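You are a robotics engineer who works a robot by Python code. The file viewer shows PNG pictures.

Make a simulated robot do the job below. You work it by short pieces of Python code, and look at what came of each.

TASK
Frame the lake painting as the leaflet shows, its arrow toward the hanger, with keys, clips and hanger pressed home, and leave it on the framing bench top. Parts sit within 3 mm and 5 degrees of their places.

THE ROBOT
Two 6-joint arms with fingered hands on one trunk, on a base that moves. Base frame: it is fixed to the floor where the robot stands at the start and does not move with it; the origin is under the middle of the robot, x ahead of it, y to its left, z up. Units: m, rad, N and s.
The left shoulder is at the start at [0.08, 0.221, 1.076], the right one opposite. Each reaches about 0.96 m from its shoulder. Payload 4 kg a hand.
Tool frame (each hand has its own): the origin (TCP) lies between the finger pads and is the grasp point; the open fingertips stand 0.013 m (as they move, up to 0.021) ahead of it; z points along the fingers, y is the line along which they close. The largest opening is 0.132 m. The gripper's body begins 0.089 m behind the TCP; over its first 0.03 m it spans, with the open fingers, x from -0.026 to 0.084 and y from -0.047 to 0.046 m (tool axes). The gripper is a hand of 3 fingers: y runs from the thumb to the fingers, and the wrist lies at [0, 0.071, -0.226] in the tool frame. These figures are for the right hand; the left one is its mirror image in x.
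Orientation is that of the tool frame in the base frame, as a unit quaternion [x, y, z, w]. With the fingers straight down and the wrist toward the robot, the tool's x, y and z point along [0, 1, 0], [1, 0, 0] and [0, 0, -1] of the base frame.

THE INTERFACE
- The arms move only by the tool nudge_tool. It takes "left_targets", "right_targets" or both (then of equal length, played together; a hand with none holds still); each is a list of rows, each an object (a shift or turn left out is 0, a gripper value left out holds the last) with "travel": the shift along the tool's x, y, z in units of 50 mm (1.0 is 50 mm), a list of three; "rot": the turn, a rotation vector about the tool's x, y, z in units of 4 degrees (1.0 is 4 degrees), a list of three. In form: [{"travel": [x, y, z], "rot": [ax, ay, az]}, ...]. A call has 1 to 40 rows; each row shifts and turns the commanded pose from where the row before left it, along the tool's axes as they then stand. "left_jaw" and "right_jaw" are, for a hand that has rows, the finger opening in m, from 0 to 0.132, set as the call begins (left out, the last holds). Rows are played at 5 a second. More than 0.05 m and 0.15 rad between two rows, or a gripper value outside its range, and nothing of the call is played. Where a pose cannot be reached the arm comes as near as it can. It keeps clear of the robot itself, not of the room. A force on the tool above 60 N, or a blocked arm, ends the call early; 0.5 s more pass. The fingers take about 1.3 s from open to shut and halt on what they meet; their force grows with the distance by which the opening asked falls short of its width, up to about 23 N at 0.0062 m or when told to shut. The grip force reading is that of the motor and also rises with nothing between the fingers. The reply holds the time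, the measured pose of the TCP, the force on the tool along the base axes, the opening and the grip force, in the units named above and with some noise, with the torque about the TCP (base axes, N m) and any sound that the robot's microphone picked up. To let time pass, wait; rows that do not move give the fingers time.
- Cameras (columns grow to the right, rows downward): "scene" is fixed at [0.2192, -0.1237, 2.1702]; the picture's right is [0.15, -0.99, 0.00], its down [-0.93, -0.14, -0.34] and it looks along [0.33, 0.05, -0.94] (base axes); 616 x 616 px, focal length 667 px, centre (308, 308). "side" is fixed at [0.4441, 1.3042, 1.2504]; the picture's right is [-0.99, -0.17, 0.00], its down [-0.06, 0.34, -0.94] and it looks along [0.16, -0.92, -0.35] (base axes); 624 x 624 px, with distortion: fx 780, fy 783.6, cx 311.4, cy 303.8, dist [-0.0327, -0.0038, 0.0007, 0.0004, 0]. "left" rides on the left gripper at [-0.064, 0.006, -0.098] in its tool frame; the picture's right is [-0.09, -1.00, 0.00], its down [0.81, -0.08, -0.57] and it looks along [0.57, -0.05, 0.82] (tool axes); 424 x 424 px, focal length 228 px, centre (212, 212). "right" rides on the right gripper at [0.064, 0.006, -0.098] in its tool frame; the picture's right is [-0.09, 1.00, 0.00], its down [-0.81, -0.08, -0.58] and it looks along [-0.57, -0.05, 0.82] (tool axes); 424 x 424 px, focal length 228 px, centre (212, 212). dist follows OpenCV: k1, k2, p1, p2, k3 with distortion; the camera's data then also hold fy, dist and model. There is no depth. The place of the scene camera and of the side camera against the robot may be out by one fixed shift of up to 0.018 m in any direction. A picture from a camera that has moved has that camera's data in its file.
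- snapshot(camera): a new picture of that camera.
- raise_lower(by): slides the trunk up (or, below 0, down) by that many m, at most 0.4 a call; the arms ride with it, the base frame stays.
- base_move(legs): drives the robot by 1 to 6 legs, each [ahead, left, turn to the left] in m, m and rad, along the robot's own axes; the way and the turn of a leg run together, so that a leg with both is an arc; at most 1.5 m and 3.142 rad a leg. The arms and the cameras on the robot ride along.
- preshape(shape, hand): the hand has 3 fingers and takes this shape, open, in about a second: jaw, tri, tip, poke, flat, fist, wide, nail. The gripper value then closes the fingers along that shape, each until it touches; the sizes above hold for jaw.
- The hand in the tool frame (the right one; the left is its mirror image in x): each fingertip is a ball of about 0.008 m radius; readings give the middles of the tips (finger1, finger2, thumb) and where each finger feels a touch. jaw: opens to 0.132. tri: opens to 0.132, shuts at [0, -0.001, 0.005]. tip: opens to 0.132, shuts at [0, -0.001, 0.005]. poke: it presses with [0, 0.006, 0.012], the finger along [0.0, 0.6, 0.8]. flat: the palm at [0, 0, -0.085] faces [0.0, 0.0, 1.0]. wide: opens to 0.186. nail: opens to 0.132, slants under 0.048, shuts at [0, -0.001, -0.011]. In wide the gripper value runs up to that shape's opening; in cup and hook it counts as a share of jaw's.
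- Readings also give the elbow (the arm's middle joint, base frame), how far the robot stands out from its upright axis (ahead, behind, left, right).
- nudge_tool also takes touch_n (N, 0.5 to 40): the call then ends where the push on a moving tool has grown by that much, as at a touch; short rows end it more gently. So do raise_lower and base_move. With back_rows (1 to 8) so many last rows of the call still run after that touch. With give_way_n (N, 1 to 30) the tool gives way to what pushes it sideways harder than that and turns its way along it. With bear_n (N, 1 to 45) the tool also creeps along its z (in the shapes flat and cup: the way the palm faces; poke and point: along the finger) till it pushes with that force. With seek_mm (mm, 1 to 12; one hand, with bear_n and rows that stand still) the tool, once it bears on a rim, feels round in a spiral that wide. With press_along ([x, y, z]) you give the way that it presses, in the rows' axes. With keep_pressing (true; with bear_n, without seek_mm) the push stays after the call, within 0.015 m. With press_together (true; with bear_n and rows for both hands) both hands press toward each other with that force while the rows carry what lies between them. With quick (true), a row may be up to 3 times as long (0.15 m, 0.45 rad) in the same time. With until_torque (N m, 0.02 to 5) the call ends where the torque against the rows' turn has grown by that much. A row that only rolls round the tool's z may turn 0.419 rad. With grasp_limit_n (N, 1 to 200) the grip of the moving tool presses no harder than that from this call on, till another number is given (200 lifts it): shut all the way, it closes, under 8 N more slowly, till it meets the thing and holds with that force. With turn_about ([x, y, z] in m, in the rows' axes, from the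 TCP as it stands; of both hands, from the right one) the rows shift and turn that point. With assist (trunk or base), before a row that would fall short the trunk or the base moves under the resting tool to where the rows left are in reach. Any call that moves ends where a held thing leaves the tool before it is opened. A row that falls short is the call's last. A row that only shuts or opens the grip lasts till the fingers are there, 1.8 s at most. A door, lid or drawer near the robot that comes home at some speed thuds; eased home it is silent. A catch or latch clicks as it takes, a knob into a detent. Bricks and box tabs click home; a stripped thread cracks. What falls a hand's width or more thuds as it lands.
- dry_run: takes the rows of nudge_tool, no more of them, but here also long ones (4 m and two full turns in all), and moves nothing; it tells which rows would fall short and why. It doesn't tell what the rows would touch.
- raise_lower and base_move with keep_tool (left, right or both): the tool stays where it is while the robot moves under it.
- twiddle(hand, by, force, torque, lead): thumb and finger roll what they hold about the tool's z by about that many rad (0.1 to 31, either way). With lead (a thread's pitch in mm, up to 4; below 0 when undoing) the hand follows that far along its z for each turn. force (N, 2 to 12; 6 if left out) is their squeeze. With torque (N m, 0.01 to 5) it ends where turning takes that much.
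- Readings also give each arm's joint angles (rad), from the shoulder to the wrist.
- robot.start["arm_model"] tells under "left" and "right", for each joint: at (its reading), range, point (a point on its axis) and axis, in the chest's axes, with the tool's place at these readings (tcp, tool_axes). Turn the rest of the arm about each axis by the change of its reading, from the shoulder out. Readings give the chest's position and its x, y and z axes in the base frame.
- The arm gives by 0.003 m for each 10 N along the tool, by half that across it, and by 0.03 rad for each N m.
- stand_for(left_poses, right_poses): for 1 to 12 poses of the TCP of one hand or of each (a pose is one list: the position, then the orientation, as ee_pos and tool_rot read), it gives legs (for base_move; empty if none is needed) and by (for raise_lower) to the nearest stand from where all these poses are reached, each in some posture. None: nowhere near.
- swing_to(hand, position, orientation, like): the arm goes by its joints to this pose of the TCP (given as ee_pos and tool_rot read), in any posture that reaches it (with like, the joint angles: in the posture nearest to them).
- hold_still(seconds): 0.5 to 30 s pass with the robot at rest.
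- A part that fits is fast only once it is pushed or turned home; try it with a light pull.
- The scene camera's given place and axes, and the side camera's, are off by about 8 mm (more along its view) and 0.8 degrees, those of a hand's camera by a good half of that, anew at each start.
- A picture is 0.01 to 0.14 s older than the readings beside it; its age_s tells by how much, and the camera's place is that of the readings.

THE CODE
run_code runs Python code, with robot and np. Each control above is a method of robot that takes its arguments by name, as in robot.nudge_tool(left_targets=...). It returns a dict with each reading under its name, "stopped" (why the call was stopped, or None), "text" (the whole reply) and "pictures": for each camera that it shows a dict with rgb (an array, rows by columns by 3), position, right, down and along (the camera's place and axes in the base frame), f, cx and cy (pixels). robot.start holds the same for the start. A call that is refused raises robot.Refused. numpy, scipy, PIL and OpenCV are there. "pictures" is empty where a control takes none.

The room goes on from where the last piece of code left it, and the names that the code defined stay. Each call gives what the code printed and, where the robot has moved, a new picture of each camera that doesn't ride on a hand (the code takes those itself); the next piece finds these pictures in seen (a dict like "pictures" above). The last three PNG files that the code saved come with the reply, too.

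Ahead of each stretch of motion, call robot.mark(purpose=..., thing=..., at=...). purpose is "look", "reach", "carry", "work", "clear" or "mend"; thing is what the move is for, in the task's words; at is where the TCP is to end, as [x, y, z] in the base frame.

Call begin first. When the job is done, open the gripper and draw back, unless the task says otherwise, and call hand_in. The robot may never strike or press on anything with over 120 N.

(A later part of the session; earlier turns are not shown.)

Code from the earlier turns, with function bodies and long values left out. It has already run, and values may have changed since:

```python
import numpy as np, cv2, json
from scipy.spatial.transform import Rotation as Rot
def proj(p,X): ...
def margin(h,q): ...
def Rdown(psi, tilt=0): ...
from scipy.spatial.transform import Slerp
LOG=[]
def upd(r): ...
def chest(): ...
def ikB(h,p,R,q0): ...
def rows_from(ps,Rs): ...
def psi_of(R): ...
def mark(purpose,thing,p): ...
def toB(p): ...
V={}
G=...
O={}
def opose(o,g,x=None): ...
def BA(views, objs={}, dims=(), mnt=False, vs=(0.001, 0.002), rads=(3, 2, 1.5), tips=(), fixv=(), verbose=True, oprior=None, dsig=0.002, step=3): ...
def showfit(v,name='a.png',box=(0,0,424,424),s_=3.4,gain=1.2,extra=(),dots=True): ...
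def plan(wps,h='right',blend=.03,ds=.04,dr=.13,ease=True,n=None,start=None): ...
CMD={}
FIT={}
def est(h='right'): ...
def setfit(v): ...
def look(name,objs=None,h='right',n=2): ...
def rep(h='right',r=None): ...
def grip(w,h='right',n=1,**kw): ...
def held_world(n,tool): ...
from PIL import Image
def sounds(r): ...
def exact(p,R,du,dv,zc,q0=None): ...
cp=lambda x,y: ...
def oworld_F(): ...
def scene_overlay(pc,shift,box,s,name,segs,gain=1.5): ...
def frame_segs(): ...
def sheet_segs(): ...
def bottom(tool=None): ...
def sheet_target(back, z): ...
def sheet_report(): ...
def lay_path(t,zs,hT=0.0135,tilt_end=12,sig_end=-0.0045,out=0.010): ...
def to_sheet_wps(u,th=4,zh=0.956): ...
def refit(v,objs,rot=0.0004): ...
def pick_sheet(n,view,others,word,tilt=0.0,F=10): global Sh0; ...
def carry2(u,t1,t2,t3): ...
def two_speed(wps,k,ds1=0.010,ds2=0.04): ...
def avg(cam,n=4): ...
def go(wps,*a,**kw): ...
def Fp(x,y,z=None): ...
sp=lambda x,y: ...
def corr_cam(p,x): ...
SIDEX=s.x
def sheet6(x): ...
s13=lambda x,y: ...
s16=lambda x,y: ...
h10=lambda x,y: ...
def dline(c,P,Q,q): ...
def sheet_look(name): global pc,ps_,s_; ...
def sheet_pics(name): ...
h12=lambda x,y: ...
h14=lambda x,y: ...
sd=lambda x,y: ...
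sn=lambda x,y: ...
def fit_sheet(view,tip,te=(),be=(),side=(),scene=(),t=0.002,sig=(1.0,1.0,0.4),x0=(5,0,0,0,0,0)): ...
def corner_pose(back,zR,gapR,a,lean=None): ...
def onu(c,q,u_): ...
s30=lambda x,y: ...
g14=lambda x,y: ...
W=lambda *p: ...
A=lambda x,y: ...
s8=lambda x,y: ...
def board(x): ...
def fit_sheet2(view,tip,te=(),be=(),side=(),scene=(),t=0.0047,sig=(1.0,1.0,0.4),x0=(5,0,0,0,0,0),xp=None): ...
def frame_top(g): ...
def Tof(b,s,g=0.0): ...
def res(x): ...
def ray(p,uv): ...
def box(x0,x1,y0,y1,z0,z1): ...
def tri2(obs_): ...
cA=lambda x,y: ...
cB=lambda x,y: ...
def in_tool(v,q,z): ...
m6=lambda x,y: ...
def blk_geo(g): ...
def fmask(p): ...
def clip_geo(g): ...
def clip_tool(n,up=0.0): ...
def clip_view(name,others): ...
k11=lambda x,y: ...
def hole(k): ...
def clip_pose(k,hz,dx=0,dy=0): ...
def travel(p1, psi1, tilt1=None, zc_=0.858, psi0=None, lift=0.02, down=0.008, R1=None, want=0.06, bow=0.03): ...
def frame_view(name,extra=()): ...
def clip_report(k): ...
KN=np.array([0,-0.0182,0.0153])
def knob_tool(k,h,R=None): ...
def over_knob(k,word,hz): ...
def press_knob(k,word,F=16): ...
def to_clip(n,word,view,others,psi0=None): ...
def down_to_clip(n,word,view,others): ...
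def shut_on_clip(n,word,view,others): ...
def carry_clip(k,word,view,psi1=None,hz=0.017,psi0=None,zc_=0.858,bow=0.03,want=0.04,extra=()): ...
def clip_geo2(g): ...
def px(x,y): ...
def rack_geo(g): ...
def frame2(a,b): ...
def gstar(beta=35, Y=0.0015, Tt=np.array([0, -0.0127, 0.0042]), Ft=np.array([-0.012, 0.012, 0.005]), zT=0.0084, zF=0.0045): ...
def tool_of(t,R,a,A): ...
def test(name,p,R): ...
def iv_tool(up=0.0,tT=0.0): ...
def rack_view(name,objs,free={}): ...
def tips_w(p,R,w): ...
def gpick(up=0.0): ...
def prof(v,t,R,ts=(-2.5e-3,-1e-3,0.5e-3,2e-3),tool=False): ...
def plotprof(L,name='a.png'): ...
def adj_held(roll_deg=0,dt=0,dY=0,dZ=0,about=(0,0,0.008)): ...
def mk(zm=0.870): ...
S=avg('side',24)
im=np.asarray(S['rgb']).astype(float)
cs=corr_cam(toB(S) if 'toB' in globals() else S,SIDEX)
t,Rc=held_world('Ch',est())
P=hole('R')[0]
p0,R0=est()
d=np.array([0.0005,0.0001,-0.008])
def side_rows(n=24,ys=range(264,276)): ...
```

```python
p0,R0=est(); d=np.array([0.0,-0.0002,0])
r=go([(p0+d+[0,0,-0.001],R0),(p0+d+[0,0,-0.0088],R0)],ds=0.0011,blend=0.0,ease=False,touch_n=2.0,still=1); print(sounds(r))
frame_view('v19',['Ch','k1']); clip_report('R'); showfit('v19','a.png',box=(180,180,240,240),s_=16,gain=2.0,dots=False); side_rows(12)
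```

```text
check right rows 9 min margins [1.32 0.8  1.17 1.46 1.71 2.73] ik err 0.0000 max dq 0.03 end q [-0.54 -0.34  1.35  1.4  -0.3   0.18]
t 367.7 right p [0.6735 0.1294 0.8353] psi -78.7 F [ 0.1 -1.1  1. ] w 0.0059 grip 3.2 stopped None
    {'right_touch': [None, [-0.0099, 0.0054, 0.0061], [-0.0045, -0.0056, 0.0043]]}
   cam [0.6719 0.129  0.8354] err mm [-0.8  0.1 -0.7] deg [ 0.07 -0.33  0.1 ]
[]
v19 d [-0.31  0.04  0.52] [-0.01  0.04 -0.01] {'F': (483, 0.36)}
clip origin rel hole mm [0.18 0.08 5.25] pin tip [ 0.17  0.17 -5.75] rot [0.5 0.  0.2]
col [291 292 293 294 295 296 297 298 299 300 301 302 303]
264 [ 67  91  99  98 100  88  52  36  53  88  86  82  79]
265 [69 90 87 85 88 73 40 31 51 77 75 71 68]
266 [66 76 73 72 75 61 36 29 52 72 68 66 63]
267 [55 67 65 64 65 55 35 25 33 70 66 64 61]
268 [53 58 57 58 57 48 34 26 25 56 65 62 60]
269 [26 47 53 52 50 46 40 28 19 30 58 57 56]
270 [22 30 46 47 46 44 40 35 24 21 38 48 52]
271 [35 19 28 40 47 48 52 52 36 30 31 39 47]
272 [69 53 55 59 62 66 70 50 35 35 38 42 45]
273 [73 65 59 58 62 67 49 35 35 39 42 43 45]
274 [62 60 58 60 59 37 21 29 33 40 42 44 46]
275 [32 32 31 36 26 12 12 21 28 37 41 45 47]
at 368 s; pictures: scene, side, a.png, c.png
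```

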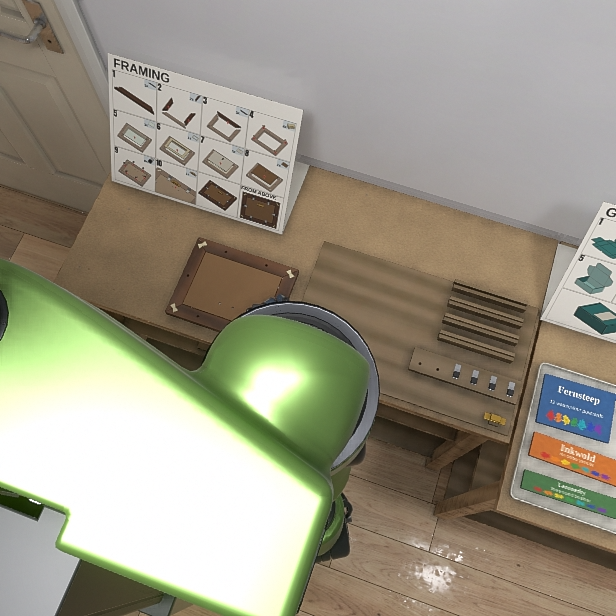

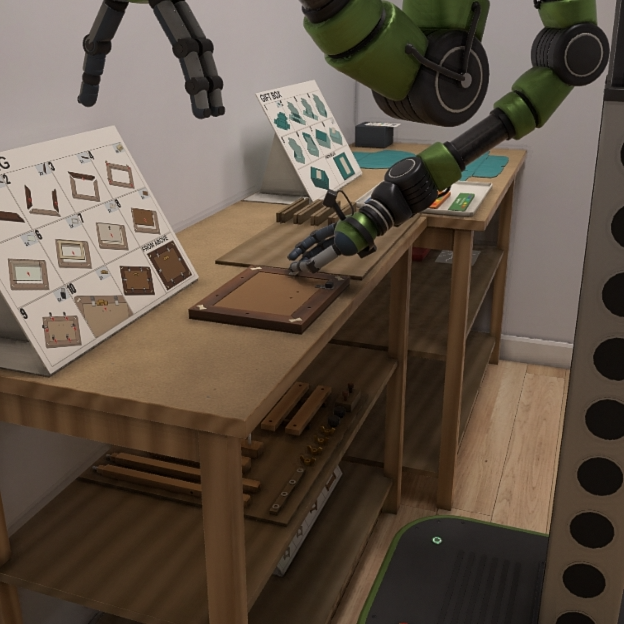

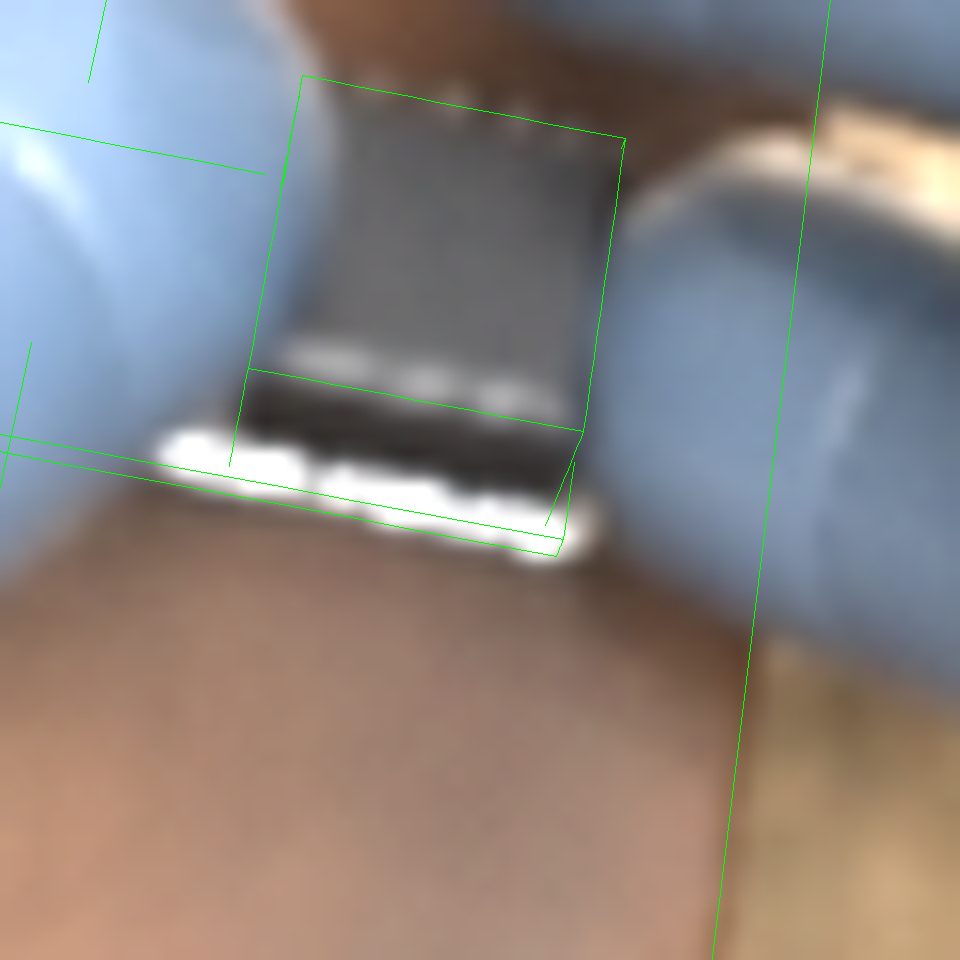

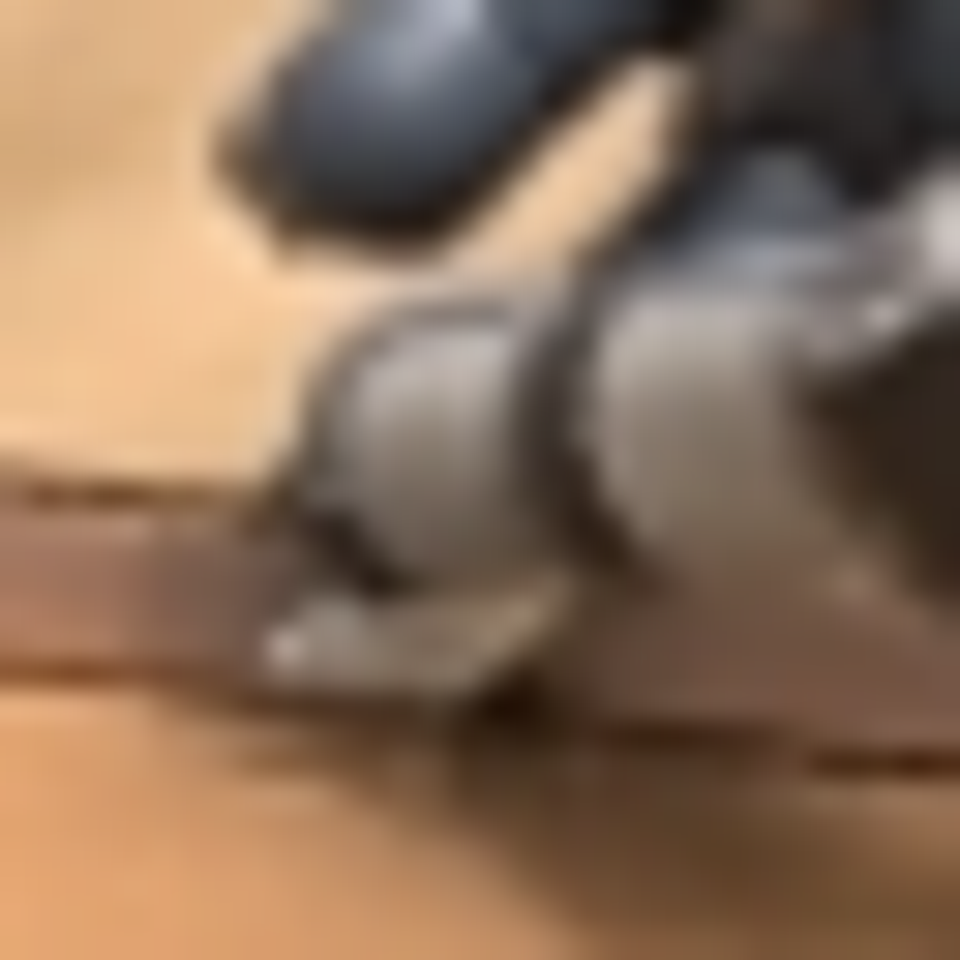

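```python
p0,R0=est(); mark('clear','let go of clip 2',p0+[0,0,0.02])
grip(0.016,n=2)
e=est(); r=upd(robot.raise_lower(by=0.02)); CMD[('right',len(LOG))]=(e[0]+[0,0,0.02],e[1]); rep(); print(sounds(r),chest()[0])
P,Rh,psi=hole('R')
O['k2']=dict(t='C2',x=np.array([P[0],P[1],P[2]+0.0036,0,0,O['F']['x'][5]+np.pi/2]),z=None,held=False,R0=np.eye(3))
frame_view('v20',['k1','k2']); showfit('v20','a.png',box=(150,160,270,280),s_=8,dots=False)
for ps_ in (-70,-50,-30):
    w=knob_tool('R',0.015,Rdown(ps_,0)); test(str(ps_),*w)
```

```text
t 368.8 right p [0.6736 0.1295 0.8352] psi -78.7 F [ 0.2 -0.1 -0.1] w 0.0153 grip 0.1 stopped None
   tips [[0.0122, 0.015, 0.0057], [-0.0109, 0.0165, 0.0061], [-0.0002, -0.0172, 0.0044]]
t 369.7 right p [0.6733 0.1279 0.8562] psi -78.7 F [-0.1  0.3 -0.5] w 0.0158 grip 0.1 stopped None
[] [0.2611 0.1795 1.5697]
v20 d [0.28 0.57 0.28] [-0.02  0.03 -0.  ] {'F': (506, 0.44)}
-70 [0.6809 0.1104 0.8458] z [ 0.  0. -1.] y [ 0.34 -0.94  0.  ] q [-0.23  0.05  1.25  0.7  -1.44  1.31] m [1.63 1.2  1.22 2.16 0.56 1.69] e 0.0000 wrist [0.705 0.044 1.072]
-50 [0.6863 0.1135 0.8458] z [ 0.  0. -1.] y [ 0.64 -0.77  0.  ] q [-0.26  0.14  1.15  0.62 -1.62  1.05] m [1.61 1.29 1.11 2.24 0.39 1.95] e 0.0000 wrist [0.732 0.059 1.072]
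-30 [0.6904 0.1184 0.8458] z [ 0.  0. -1.] y [ 0.87 -0.5   0.  ] q [-0.3   0.22  1.04  0.5  -1.76  0.78] m [1.57 1.37 1.   2.36 0.25 2.22] e 0.0000 wrist [0.752 0.083 1.072]
at 370 s; pictures: scene, side, a.png
```

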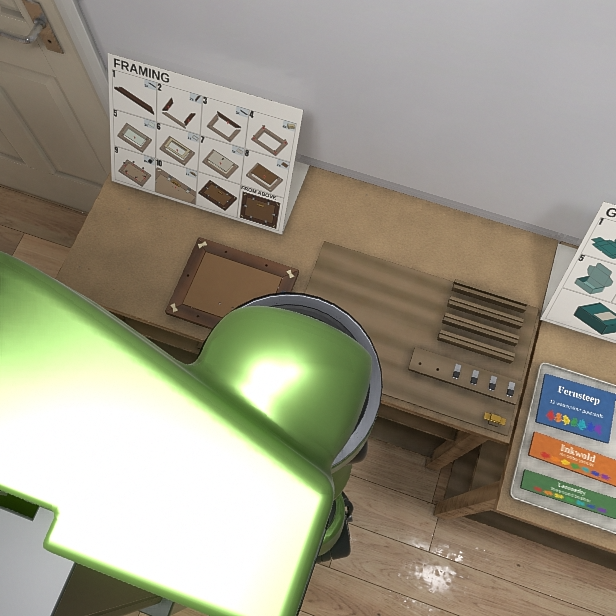

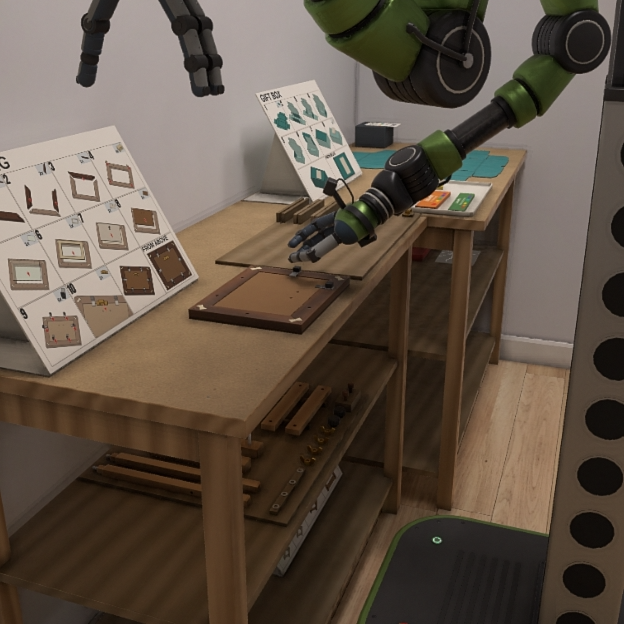

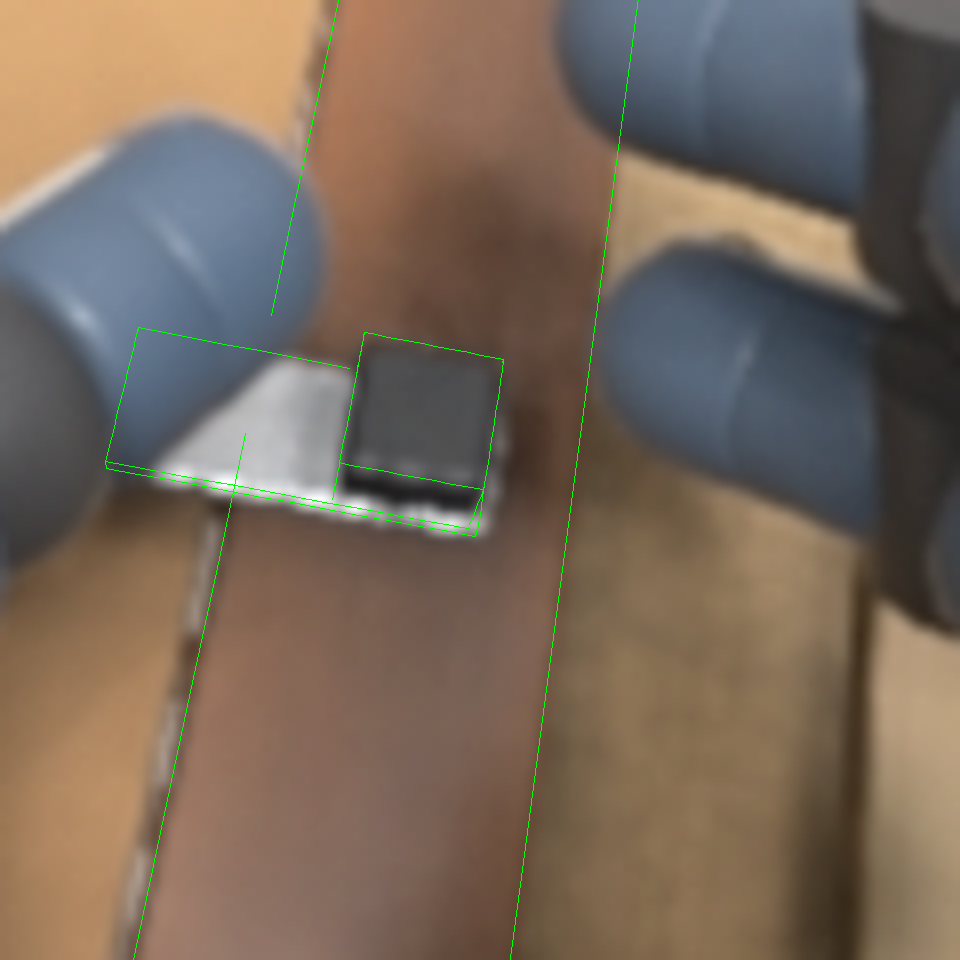

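```python
p0,R0=est(); p1,R1=knob_tool('R',0.0155,Rdown(-55,0))
S_=Slerp([0,1],Rot.from_matrix([R0,R1]))
w=[(p0+(p1-p0)*k*np.array([1,1,0])+[0,0,(p1[2]+0.004-p0[2])*k**2],S_(min(1,k/0.95)).as_matrix()) for k in (0.3,0.6,0.95)]+[(p1,R1)]
mark('reach','thumb tip over the knob of clip 2',p1)
r=go(w,blend=0.004,ds=0.02,dr=0.12,still=2)
frame_view('v21',['k1','k2']); showfit('v21','a.png',box=(110,130,280,300),s_=6,dots=False)
p,R=est(); print((p+R@KN-hole('R')[0])*1000)
```

```text
check right rows 11 min margins [1.33 0.81 1.06 1.45 0.42 1.88] ik err 0.0000 max dq 0.24 end q [-0.25  0.12  1.18  0.64 -1.58  1.12]
t 372.5 right p [0.686  0.1109 0.847 ] psi -55.1 F [ 0.2  0.1 -0.2] w 0.0158 grip 0.1 stopped None
   cam [0.6847 0.1112 0.8459] err mm [-0.4 -1.4 -0.5] deg [ 0.11 -0.4  -0.03]
v21 d [-0.49  0.47  1.32] [-0.01 -0.01 -0.05] {'F': (277, 0.28)}
[-0.4155 -0.1353 16.7421]
at 372 s; pictures: scene, side, a.png
```

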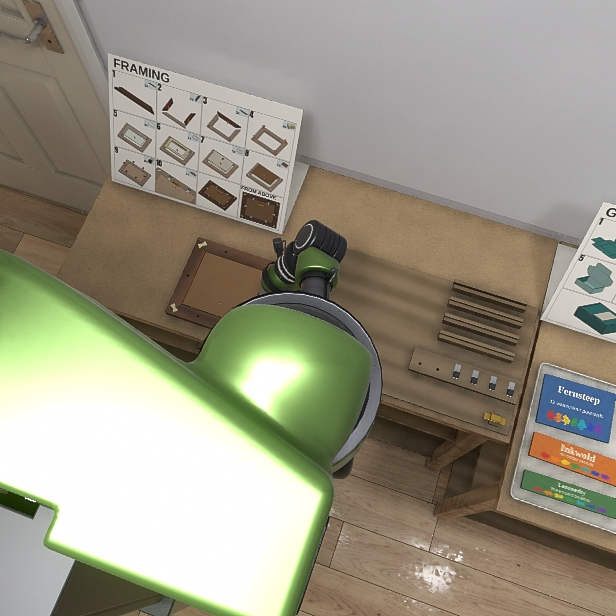

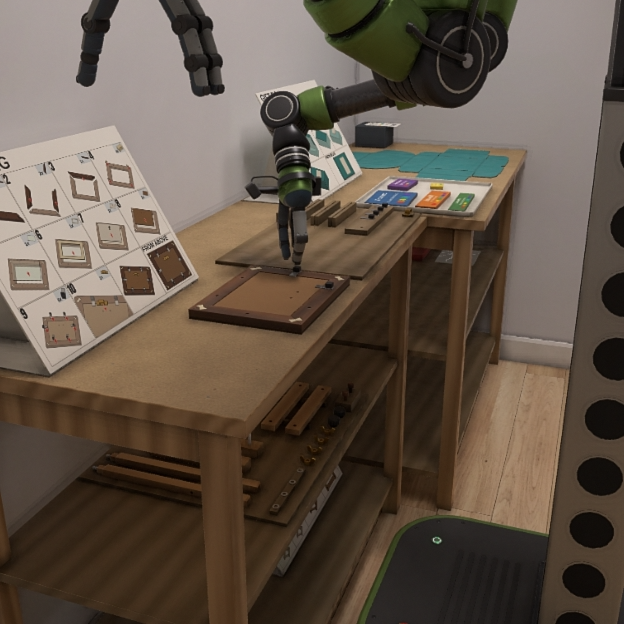

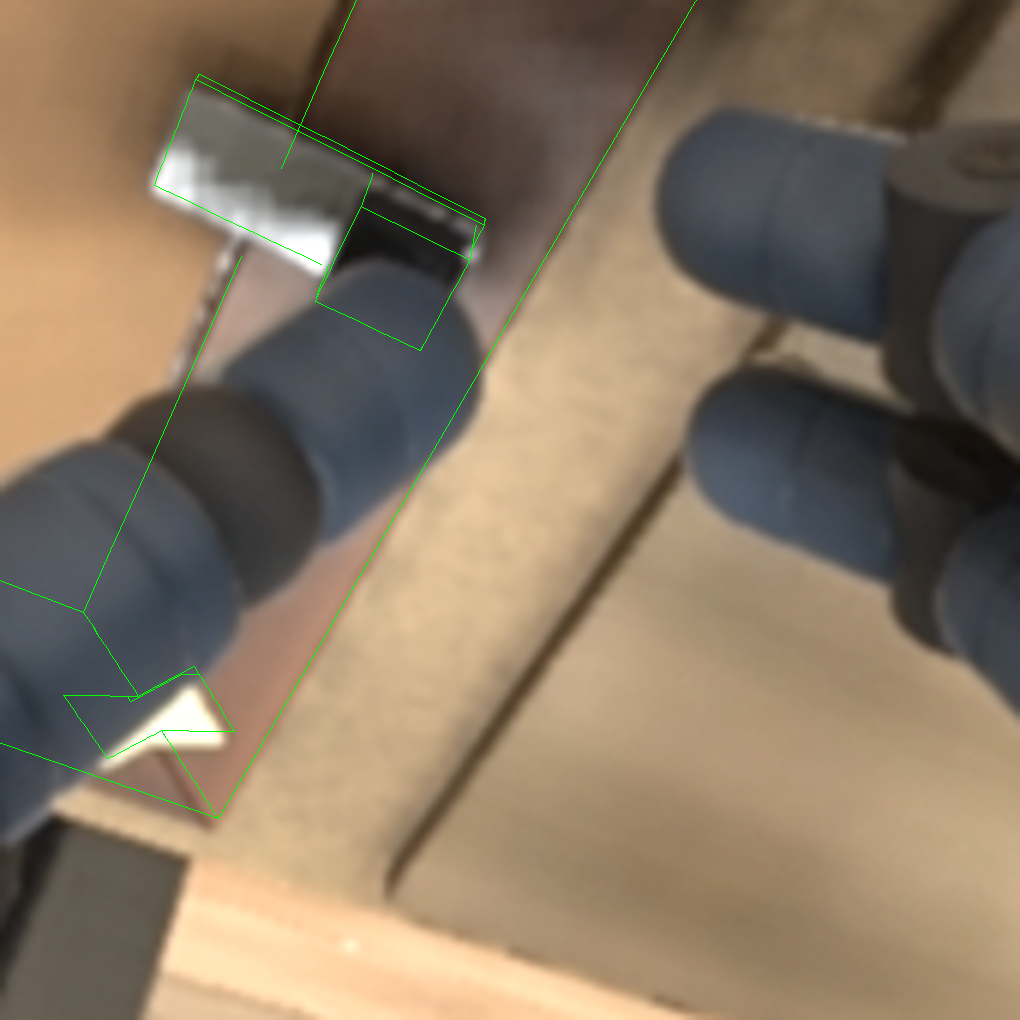

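```python
e=est(); FIT[('right',len(LOG))]=(e[0]+[0.001,0,-0.0005],e[1])
def press_knob(k,word,F=16):
    p,R=est(); P=hole(k)[0]; print('nail offset',np.round((p+R@KN-P)*1000,1))
    h0=min(0.0125,(p+R@KN-P)[2]-0.001)
    w0=knob_tool(k,h0,R); w1=knob_tool(k,-0.004,R)
    mark('work','press '+word+' home',knob_tool(k,0.009,R)[0])
    r=go([w0,w1],ds=0.002,dr=0.04,blend=0.0,ease=False,touch_n=F); print(sounds(r)); return r
r=press_knob('R','clip 2')
frame_view('v22',['k1','k2']); showfit('v22','a.png',box=(110,130,280,300),s_=6,dots=False)
p,R=est(); print((p+R@KN-hole('R')[0])*1000)
```

```text
nail offset [ 0.6 -0.1 16.2]
check right rows 11 min margins [1.62 1.26 1.06 2.22 0.42 1.88] ik err 0.0000 max dq 0.01 end q [-0.25  0.14  1.09  0.65 -1.53  1.08]
t 374.7 right p [0.6868 0.1125 0.8412] psi -54.9 F [-1.5 -1.8  6.9] w 0.0151 grip 0.2 stopped stopped in row 9 (right hand): the force on the tool changed by as much as was asked; the commanded pose now lies on the row's line, as far along as the tool got
    {'right_touch': [None, None, [-0.0018, -0.0179, 0.015]], 'heard': 'snap', 'stopped in row 9 (right hand)': "the force on the tool changed by as much as was asked; the commanded pose now lies on the row's line, as far along as the tool got"}
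   cam [0.684 0.112 0.84 ] err mm [-1.  -0.5 13.1] deg [0.59 0.3  0.14]
['heard: snap']
v22 d [ 0.46  0.62 -0.3 ] [-0.   -0.02 -0.03] {'F': (304, 0.19)}
[0.2371 0.3826 9.3878]
at 375 s; pictures: scene, side, a.png
```

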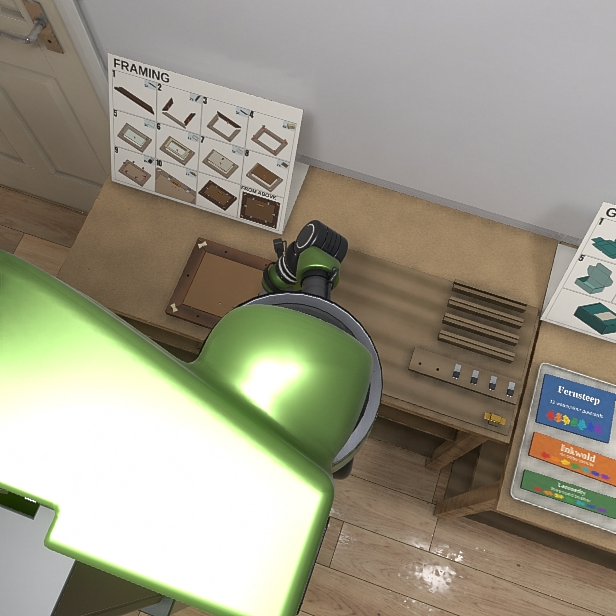

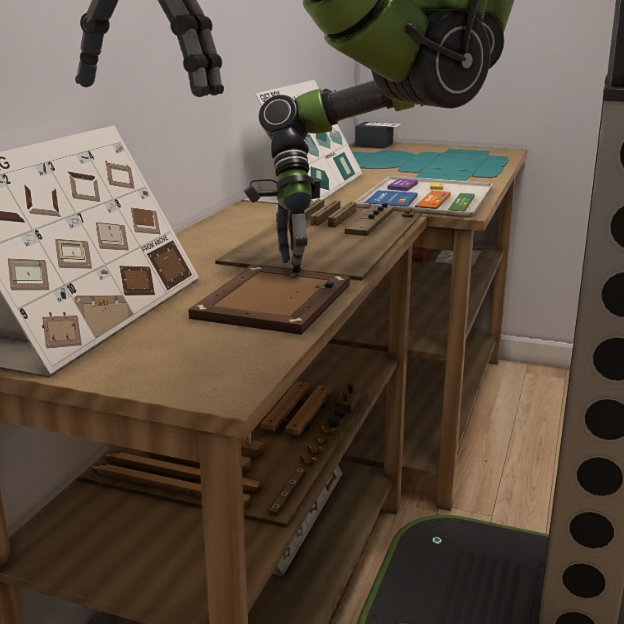

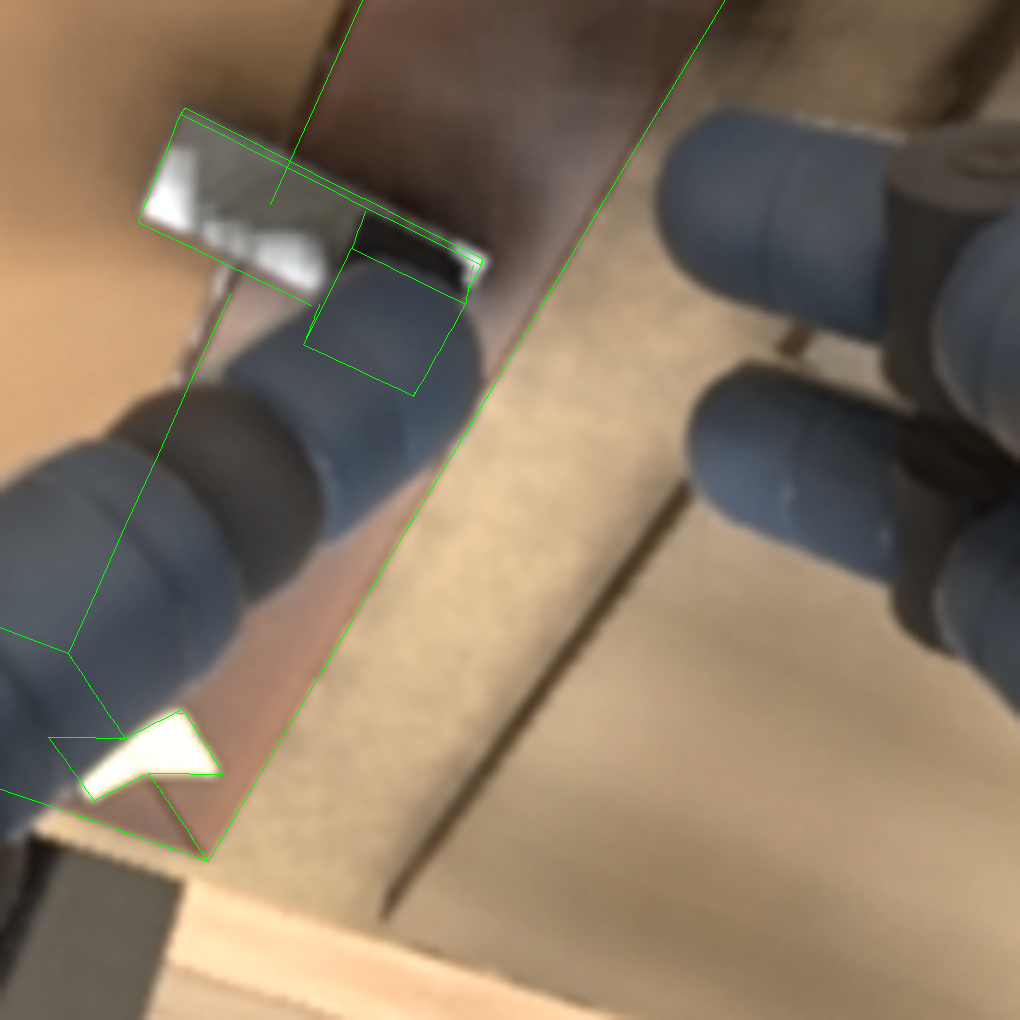

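```python
O['k2']['x'][2]=hole('R')[0][2]+0.0015
def pinchA(ang=26.0,lean=2.0):
    a=np.radians(ang); e=np.array([-np.sin(a),np.cos(a),0]); n=np.array([np.cos(a),np.sin(a),0]); Z=np.array([0,0,-1.])
    A=np.c_[-n,np.cross(Z,-n),Z]
    L=Rot.from_rotvec(e*np.radians(lean)).as_matrix()
    if (L@Z)@n<0: L=L.T
    return np.array([-0.0062,0.0002,0.0153]),L@A      # point of the tool at the level of the nails under the knob's middle, clip axes in the tool
def clipA(n,up=0.0):
    t,R=opose(O[n],G); a,A=pinchA(); return tool_of(np.array([t[0],t[1],G['zk']+0.0002+up]),R,a,A)
for n in ('c3','c4','c5','c6'):
    p,R=clipA(n); q,e=ikB('right',p,R,np.array([0.4,0.1,1.1,-0.3,-1.0,-2.3])); print(n,p.round(4),'psi',psi_of(R).round(1),q.round(2),margin('right',q).round(2),round(e,5))
t,Rc=opose(O['c3'],G)
for w_ in (0.014,0.007): print(np.round((tips_w(*clipA('c3'),w_)-np.array([t[0],t[1],G['zk']]))*1000,1))
for k in ('NL','L','FR','FL'):
    P,Rh,_=hole(k); p,R=tool_of(P,Rh,*pinchA()); ps_=psi_of(R)
    q,e=ikB('right',p,R,np.array([-0.6,0.2,1.0,0,-1.5,np.radians(35-ps_)])); print(k,p.round(4),'psi',ps_.round(1),q.round(2),margin('right',q).round(2),round(e,5))
```

```text
c3 [ 0.6478 -0.2747  0.8338] psi 116.0 [ 0.53 -0.06  1.35 -0.55 -0.78 -2.27] [1.34 1.09 1.21 2.31 1.22 0.73] 0.0
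c4 [ 0.648  -0.3126  0.8338] psi 116.0 [ 0.62 -0.01  1.29 -0.5  -0.74 -2.38] [1.25 1.14 1.25 2.36 1.27 0.62] 0.0
c5 [ 0.6481 -0.3505  0.8338] psi 116.0 [ 0.7   0.06  1.21 -0.45 -0.69 -2.48] [1.17 1.21 1.18 2.42 1.32 0.52] 0.0
c6 [ 0.6483 -0.3885  0.8338] psi 116.0 [ 0.77  0.14  1.12 -0.4  -0.65 -2.57] [1.09 1.29 1.08 2.46 1.36 0.43] 0.0
[[-22.5   5.4  11.3]
 [ -0.9  15.9  10.5]
 [  1.8 -17.   11.2]
 [-23.5   6.7   1. ]
 [ -2.   17.2   0.3]
 [  2.1 -18.5   0.1]]
[[-21.    2.2  11.2]
 [  0.6  12.7  10.5]
 [  0.2 -13.8  11.3]
 [-22.    3.6   1. ]
 [ -0.4  14.1   0.2]
 [  0.6 -15.3   0.2]]
NL [0.59   0.2782 0.831 ] psi 115.9 [-1.04  0.29  0.89 -0.54 -1.62 -0.9 ] [0.83 1.45 0.86 2.32 0.39 2.1 ] 0.0
L [0.6722 0.3427 0.831 ] psi 25.9 [-0.81  0.74  0.2   0.24 -1.55  0.26] [1.06 1.43 0.17 2.63 0.46 2.75] 0.04897
FR [0.7597 0.187  0.831 ] psi -64.1 [-0.36  0.4   0.72  0.72 -1.26  1.19] [1.5  1.56 0.69 2.14 0.74 1.81] 0.0
FL [0.7599 0.2837 0.831 ] psi -64.1 [-0.54  0.76  0.07  0.88 -0.94  1.07] [1.33 1.41 0.03 1.99 1.07 1.94] 0.0067
at 375 s; pictures: none, as the robot has not moved
```

```python
for zc in (1.57,1.55,1.53,1.51,1.49):
    out=[]
    for k in ('NL','L','FR','FL'):
        P,Rh,_=hole(k)
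        for up,tag in ((0,''),(0.025,'+25')):
            p,R=tool_of(P+[0,0,up],Rh,*pinchA()); ps_=psi_of(R)
            q,e=exact(p,R,0,0,zc,np.array([-0.6,0.4,0.8,0,-1.5,np.radians(35-ps_)])); m=margin('right',q); out.append('%s%s %.2f/%.2f%s'%(k,tag,m[2],m[4],'!' if e>1e-3 else ''))
        p,R=knob_tool(k,0.01,R); q,e=exact(p,R,0,0,zc,q); m=margin('right',q); out.append('press %.2f/%.2f%s |'%(m[2],m[4],'!' if e>1e-3 else ''))
    print(zc,' '.join(out))
```

```text
1.57 NL 0.85/0.39 NL+25 0.99/0.31 press 0.82/0.37 | L -0.03/0.53! L+25 0.02/0.48! press 0.02/0.48! | FR 0.68/0.75 FR+25 0.85/0.66 press 0.78/0.68 | FL -0.00/1.08! FL+25 0.52/0.87 press 0.42/0.90 |
1.55 NL 0.97/0.32 NL+25 1.09/0.24 press 0.94/0.30 | L -0.02/0.50! L+25 0.06/0.43! press 0.06/0.44! | FR 0.82/0.68 FR+25 0.96/0.60 press 0.90/0.61 | FL 0.46/0.89 FL+25 0.69/0.78 press 0.64/0.80 |
1.53 NL 1.07/0.26 NL+25 1.17/0.19 press 1.04/0.23 | L 0.12/0.41! L+25 0.10/0.39! press 0.10/0.39! | FR 0.94/0.62 FR+25 1.06/0.55 press 1.01/0.56 | FL 0.66/0.80 FL+25 0.82/0.72 press 0.78/0.73 |
1.51 NL 1.15/0.20 NL+25 1.25/0.13 press 1.13/0.17 | L 0.35/0.27! L+25 0.48/0.17 press 0.28/0.28! | FR 1.03/0.56 FR+25 1.14/0.49 press 1.10/0.50 | FL 0.79/0.73 FL+25 0.93/0.66 press 0.90/0.67 |
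1.49 NL 1.23/0.15 NL+25 1.21/0.08 press 1.21/0.12 | L 0.42/0.21 L+25 0.65/0.06 press 0.18/0.31 | FR 1.12/0.51 FR+25 1.22/0.44 press 1.18/0.45 | FL 0.90/0.67 FL+25 1.02/0.60 press 0.99/0.61 |
at 375 s; pictures: none, as the robot has not moved
```

```python
for dv,zc in ((0.09,1.57),(0.12,1.57),(0.09,1.55)):
    out=[]
    for k in ('L','FR','FL'):
        P,Rh,_=hole(k)
        for up,tag in ((0,''),(0.025,'+25')):
            p,R=tool_of(P+[0,0,up],Rh,*pinchA()); ps_=psi_of(R)
            q,e=exact(p,R,0,dv,zc,np.array([-0.6,0.4,0.8,0,-1.5,np.radians(35-ps_)])); m=margin('right',q); out.append('%s%s %.2f/%.2f%s'%(k,tag,m[2],m[4],'!' if e>1e-3 else ''))
    for n in ('c5','c6'):
        q,e=exact(*clipA(n),0,dv,zc,np.array([0.7,0.1,1.1,-0.3,-0.7,-2.5])); m=margin('right',q); out.append('%s %.2f/%.2f%s'%(n,m[2],m[5],'!' if e>1e-3 else ''))
    print(dv,zc,' '.join(out))
for n in ('c3','c4','c5','c6'):
    O[n]['t']='C2'
G['zc']=G['zk']+0.0029
def travel2(p1,R1,psi0,psi1,zc_=0.858,want=0.04,bow=0.03,lift=0.02,down=0.008):
    return travel(p1,psi1,tilt1=0.0,R1=R1,psi0=psi0,zc_=zc_,want=want,bow=bow,lift=lift,down=down)
def hview(name,objs,free={}):
    look(name,objs,n=4); V[name]['tight']=True
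    BA([name],{},vs=(0.001,0.0005),step=1.5,rads=(4,3,2,1.5))
    if free: BA([name],free,vs=(0.001,0.0005),step=1,rads=(2,1.5,1.2))
    setfit(name)
def to_clipA(n,word,view,others,psi0):
    p,R=clipA(n,0.016)
    w=travel2(p,R,psi0,116.0)
    mark('reach',word,clipA(n,0)[0])
    r=go(w,blend=0.012,ds=0.04,dr=0.14,still=2,jaw=0.014)
    hview(view,[n]+others+['blk','rk','rk2']); showfit(view,'a.png',box=(110,110,320,320),s_=4.8)
    p1,R1=est(); print('offset to grasp',np.round((clipA(n,0)[0]-p1)*1000,1))
to_clipA('c3','clip 3','w0',['c4','c5','c6'],-55)
```

```text
0.09 1.57 L 0.18/0.45! L+25 0.59/0.21 FR 0.83/0.60 FR+25 0.98/0.52 FL 0.66/0.76 FL+25 0.84/0.67 c5 0.91/0.33 c6 0.74/0.28
0.12 1.57 L 0.52/0.28 L+25 0.74/0.14 FR 0.85/0.55 FR+25 1.00/0.47 FL 0.73/0.71 FL+25 0.89/0.62 c5 0.78/0.29 c6 0.53/0.27
0.09 1.55 L 0.55/0.24 L+25 0.75/0.11 FR 0.95/0.53 FR+25 1.07/0.46 FL 0.80/0.69 FL+25 0.95/0.61 c5 1.02/0.29 c6 0.87/0.23
extra lean 6 margins [0.32 0.12 0.05 0.15 0.39 0.73 0.81]
check right rows 24 min margins [1.34 1.06 1.11 2.21 0.05 0.69] ik err 0.0000 max dq 0.19 end q [ 0.53 -0.08  1.42 -0.53 -0.83 -2.31]
t 380.2 right p [ 0.6457 -0.2745  0.853 ] psi 115.5 F [ 0.2  0.1 -0. ] w 0.0139 grip 0.0 stopped None
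   cam [ 0.6451 -0.2762  0.8523] err mm [-2.7 -1.5  2.5] deg [-0.49 -0.62 -0.58]
w0 d [-0.99  0.01  1.02] [ 0.04  0.04 -0.12] {'c3': (58, 0.32), 'c4': (16, 0.76), 'c5': (89, 0.77), 'c6': (34, 1.06), 'blk': (214, 0.33), 'rk': (160, 0.17), 'rk2': (155, 0.25)}
offset to grasp [  2.1   0.4 -18.2]
at 380 s; pictures: scene, side, a.png
```

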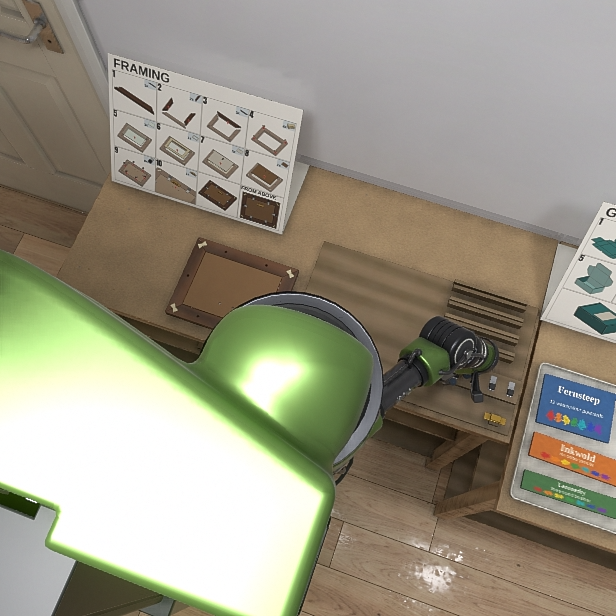

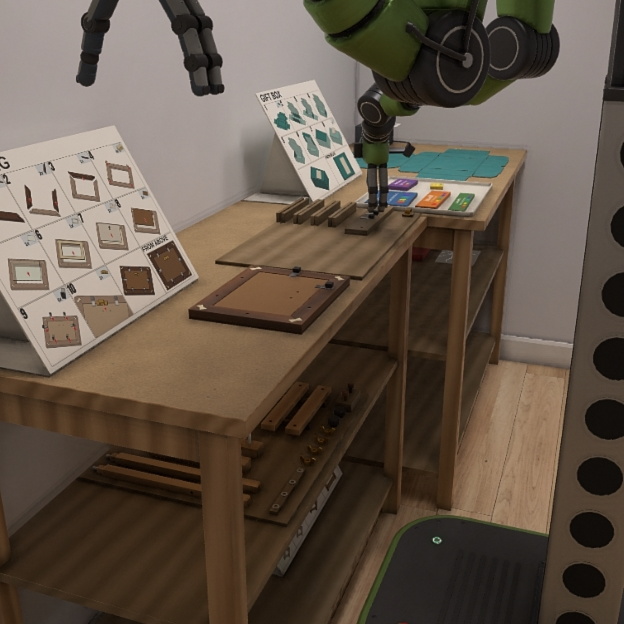

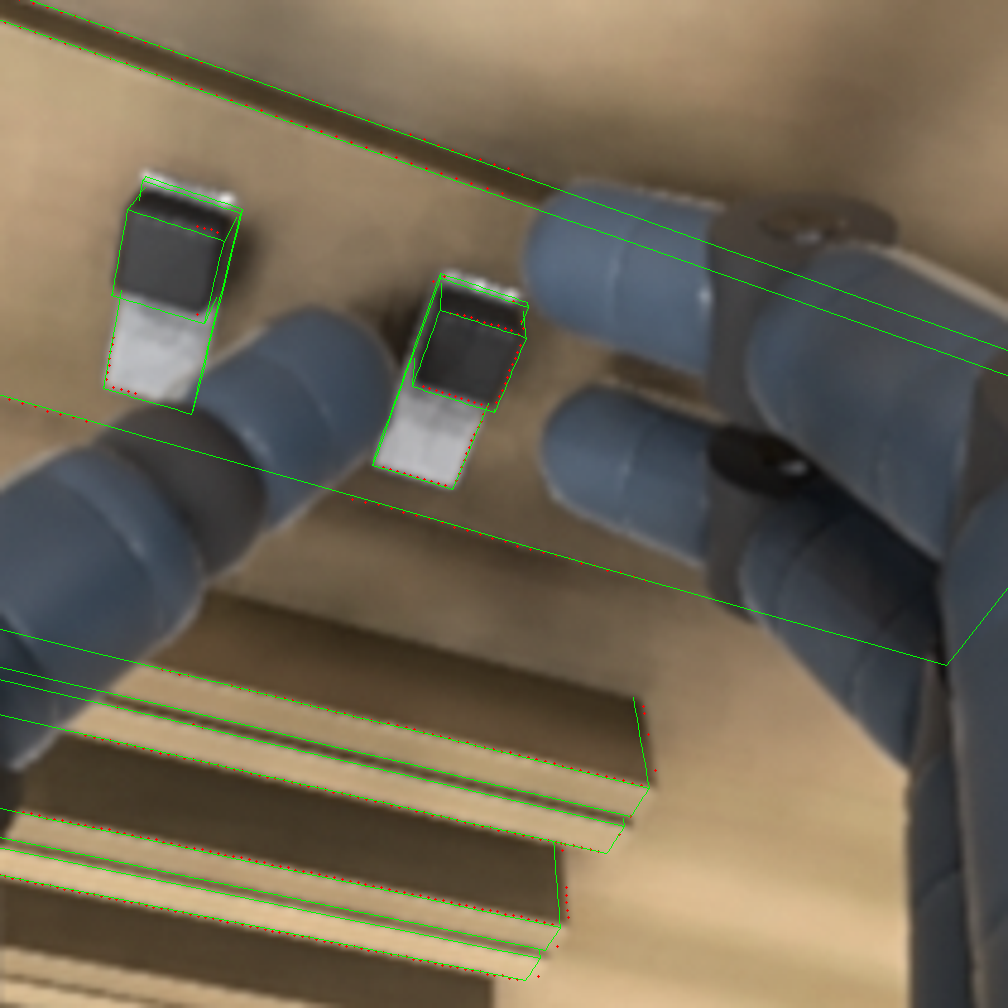

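```python
old={n:O[n]['x'].copy() for n in ('c3','c4','c5','c6')}
BA(['w0'],{'c3':[0,1,5],'c4':[0,1,5],'c5':[0,1,5]},vs=(0.001,0.0005),step=1,rads=(2,1.5,1.2)); setfit('w0')
print({n:np.round((O[n]['x']-old[n])[[0,1,5]]*[1000,1000,57.3],1) for n in old})
def down_A(n,word,view,others,k=0.7):
    p0,R0=est(); off=clipA(n,0)[0]-p0; off[2]=0; off*=(k-1)
    a=clipA(n,0.009); b=clipA(n,0.003); c=clipA(n,-0.003)
    a,b,c=[(x[0]+off,x[1]) for x in (a,b,c)]
    ps,Rs=plan([a,b],'right',0.003,0.004,0.1,False,None,start=est())
    ps=list(ps)+[b[0]+(c[0]-b[0])*j/5 for j in range(1,6)]; Rs=list(Rs)+[c[1]]*5
    ps.append(ps[-1]+np.array([0,0,0.0001])); Rs.append(Rs[-1])
    mark('reach',word,clipA(n,0)[0])
    r=upd(robot.nudge_tool(right_targets=rows_from(ps,Rs),touch_n=1.8,back_rows=1)); rep()
    hview(view,[n]+others+['blk','rk','rk2']); showfit(view,'a.png',box=(150,130,290,270),s_=7)
    p1,R1=est(); print('offset to grasp',np.round((clipA(n,0)[0]-p1)*1000,1),'rot',np.round(np.degrees(Rot.from_matrix(clipA(n,0)[1]@R1.T).as_rotvec()),2))
down_A('c3','clip 3','w1',['c4','c5','c6'])
```

```text
c3 [ 652.32 -273.78    0.  ] [0.   0.   0.59] +- [0.07 0.12 7.35]
c4 [ 652.19 -312.32    0.  ] [0.   0.   3.27] +- [0.13 0.19 9.92]
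c5 [ 652.31 -349.24    0.  ] [0.   0.   1.13] +- [0.05 0.09 4.35]
w0 d [-1.05 -1.66  0.9 ] [ 0.08 -0.01 -0.16] {'c3': (84, 0.11), 'c4': (22, 0.17), 'c5': (129, 0.13), 'c6': (23, 0.54), 'blk': (215, 0.25), 'rk': (258, 0.12), 'rk2': (194, 0.25)}
{'c3': array([-0.4, -2. ,  0.6]), 'c4': array([-0.8, -2.6,  3.3]), 'c5': array([-0.8, -1.6,  1.1]), 'c6': array([0., 0., 0.])}
t 382.7 right p [ 0.6466 -0.2762  0.8349] psi 116.5 F [0.6 0.4 0.3] w 0.0146 grip 0.1 stopped None
    {'right_touch': [None, None, [-0.0049, -0.017, 0.0154]], 'a touch in row 9; it went on from row 10': ''}
w1 d [ 0.39 -1.46 -1.91] [ 0.07  0.09 -0.01] {'c3': (70, 0.14), 'c4': (6, 0.26), 'c5': (106, 0.41), 'blk': (175, 0.23), 'rk': (233, 0.17), 'rk2': (185, 0.29)}
offset to grasp [1.1 0.1 0.7] rot [0.38 0.41 0.11]
at 383 s; pictures: scene, side, a.png
```

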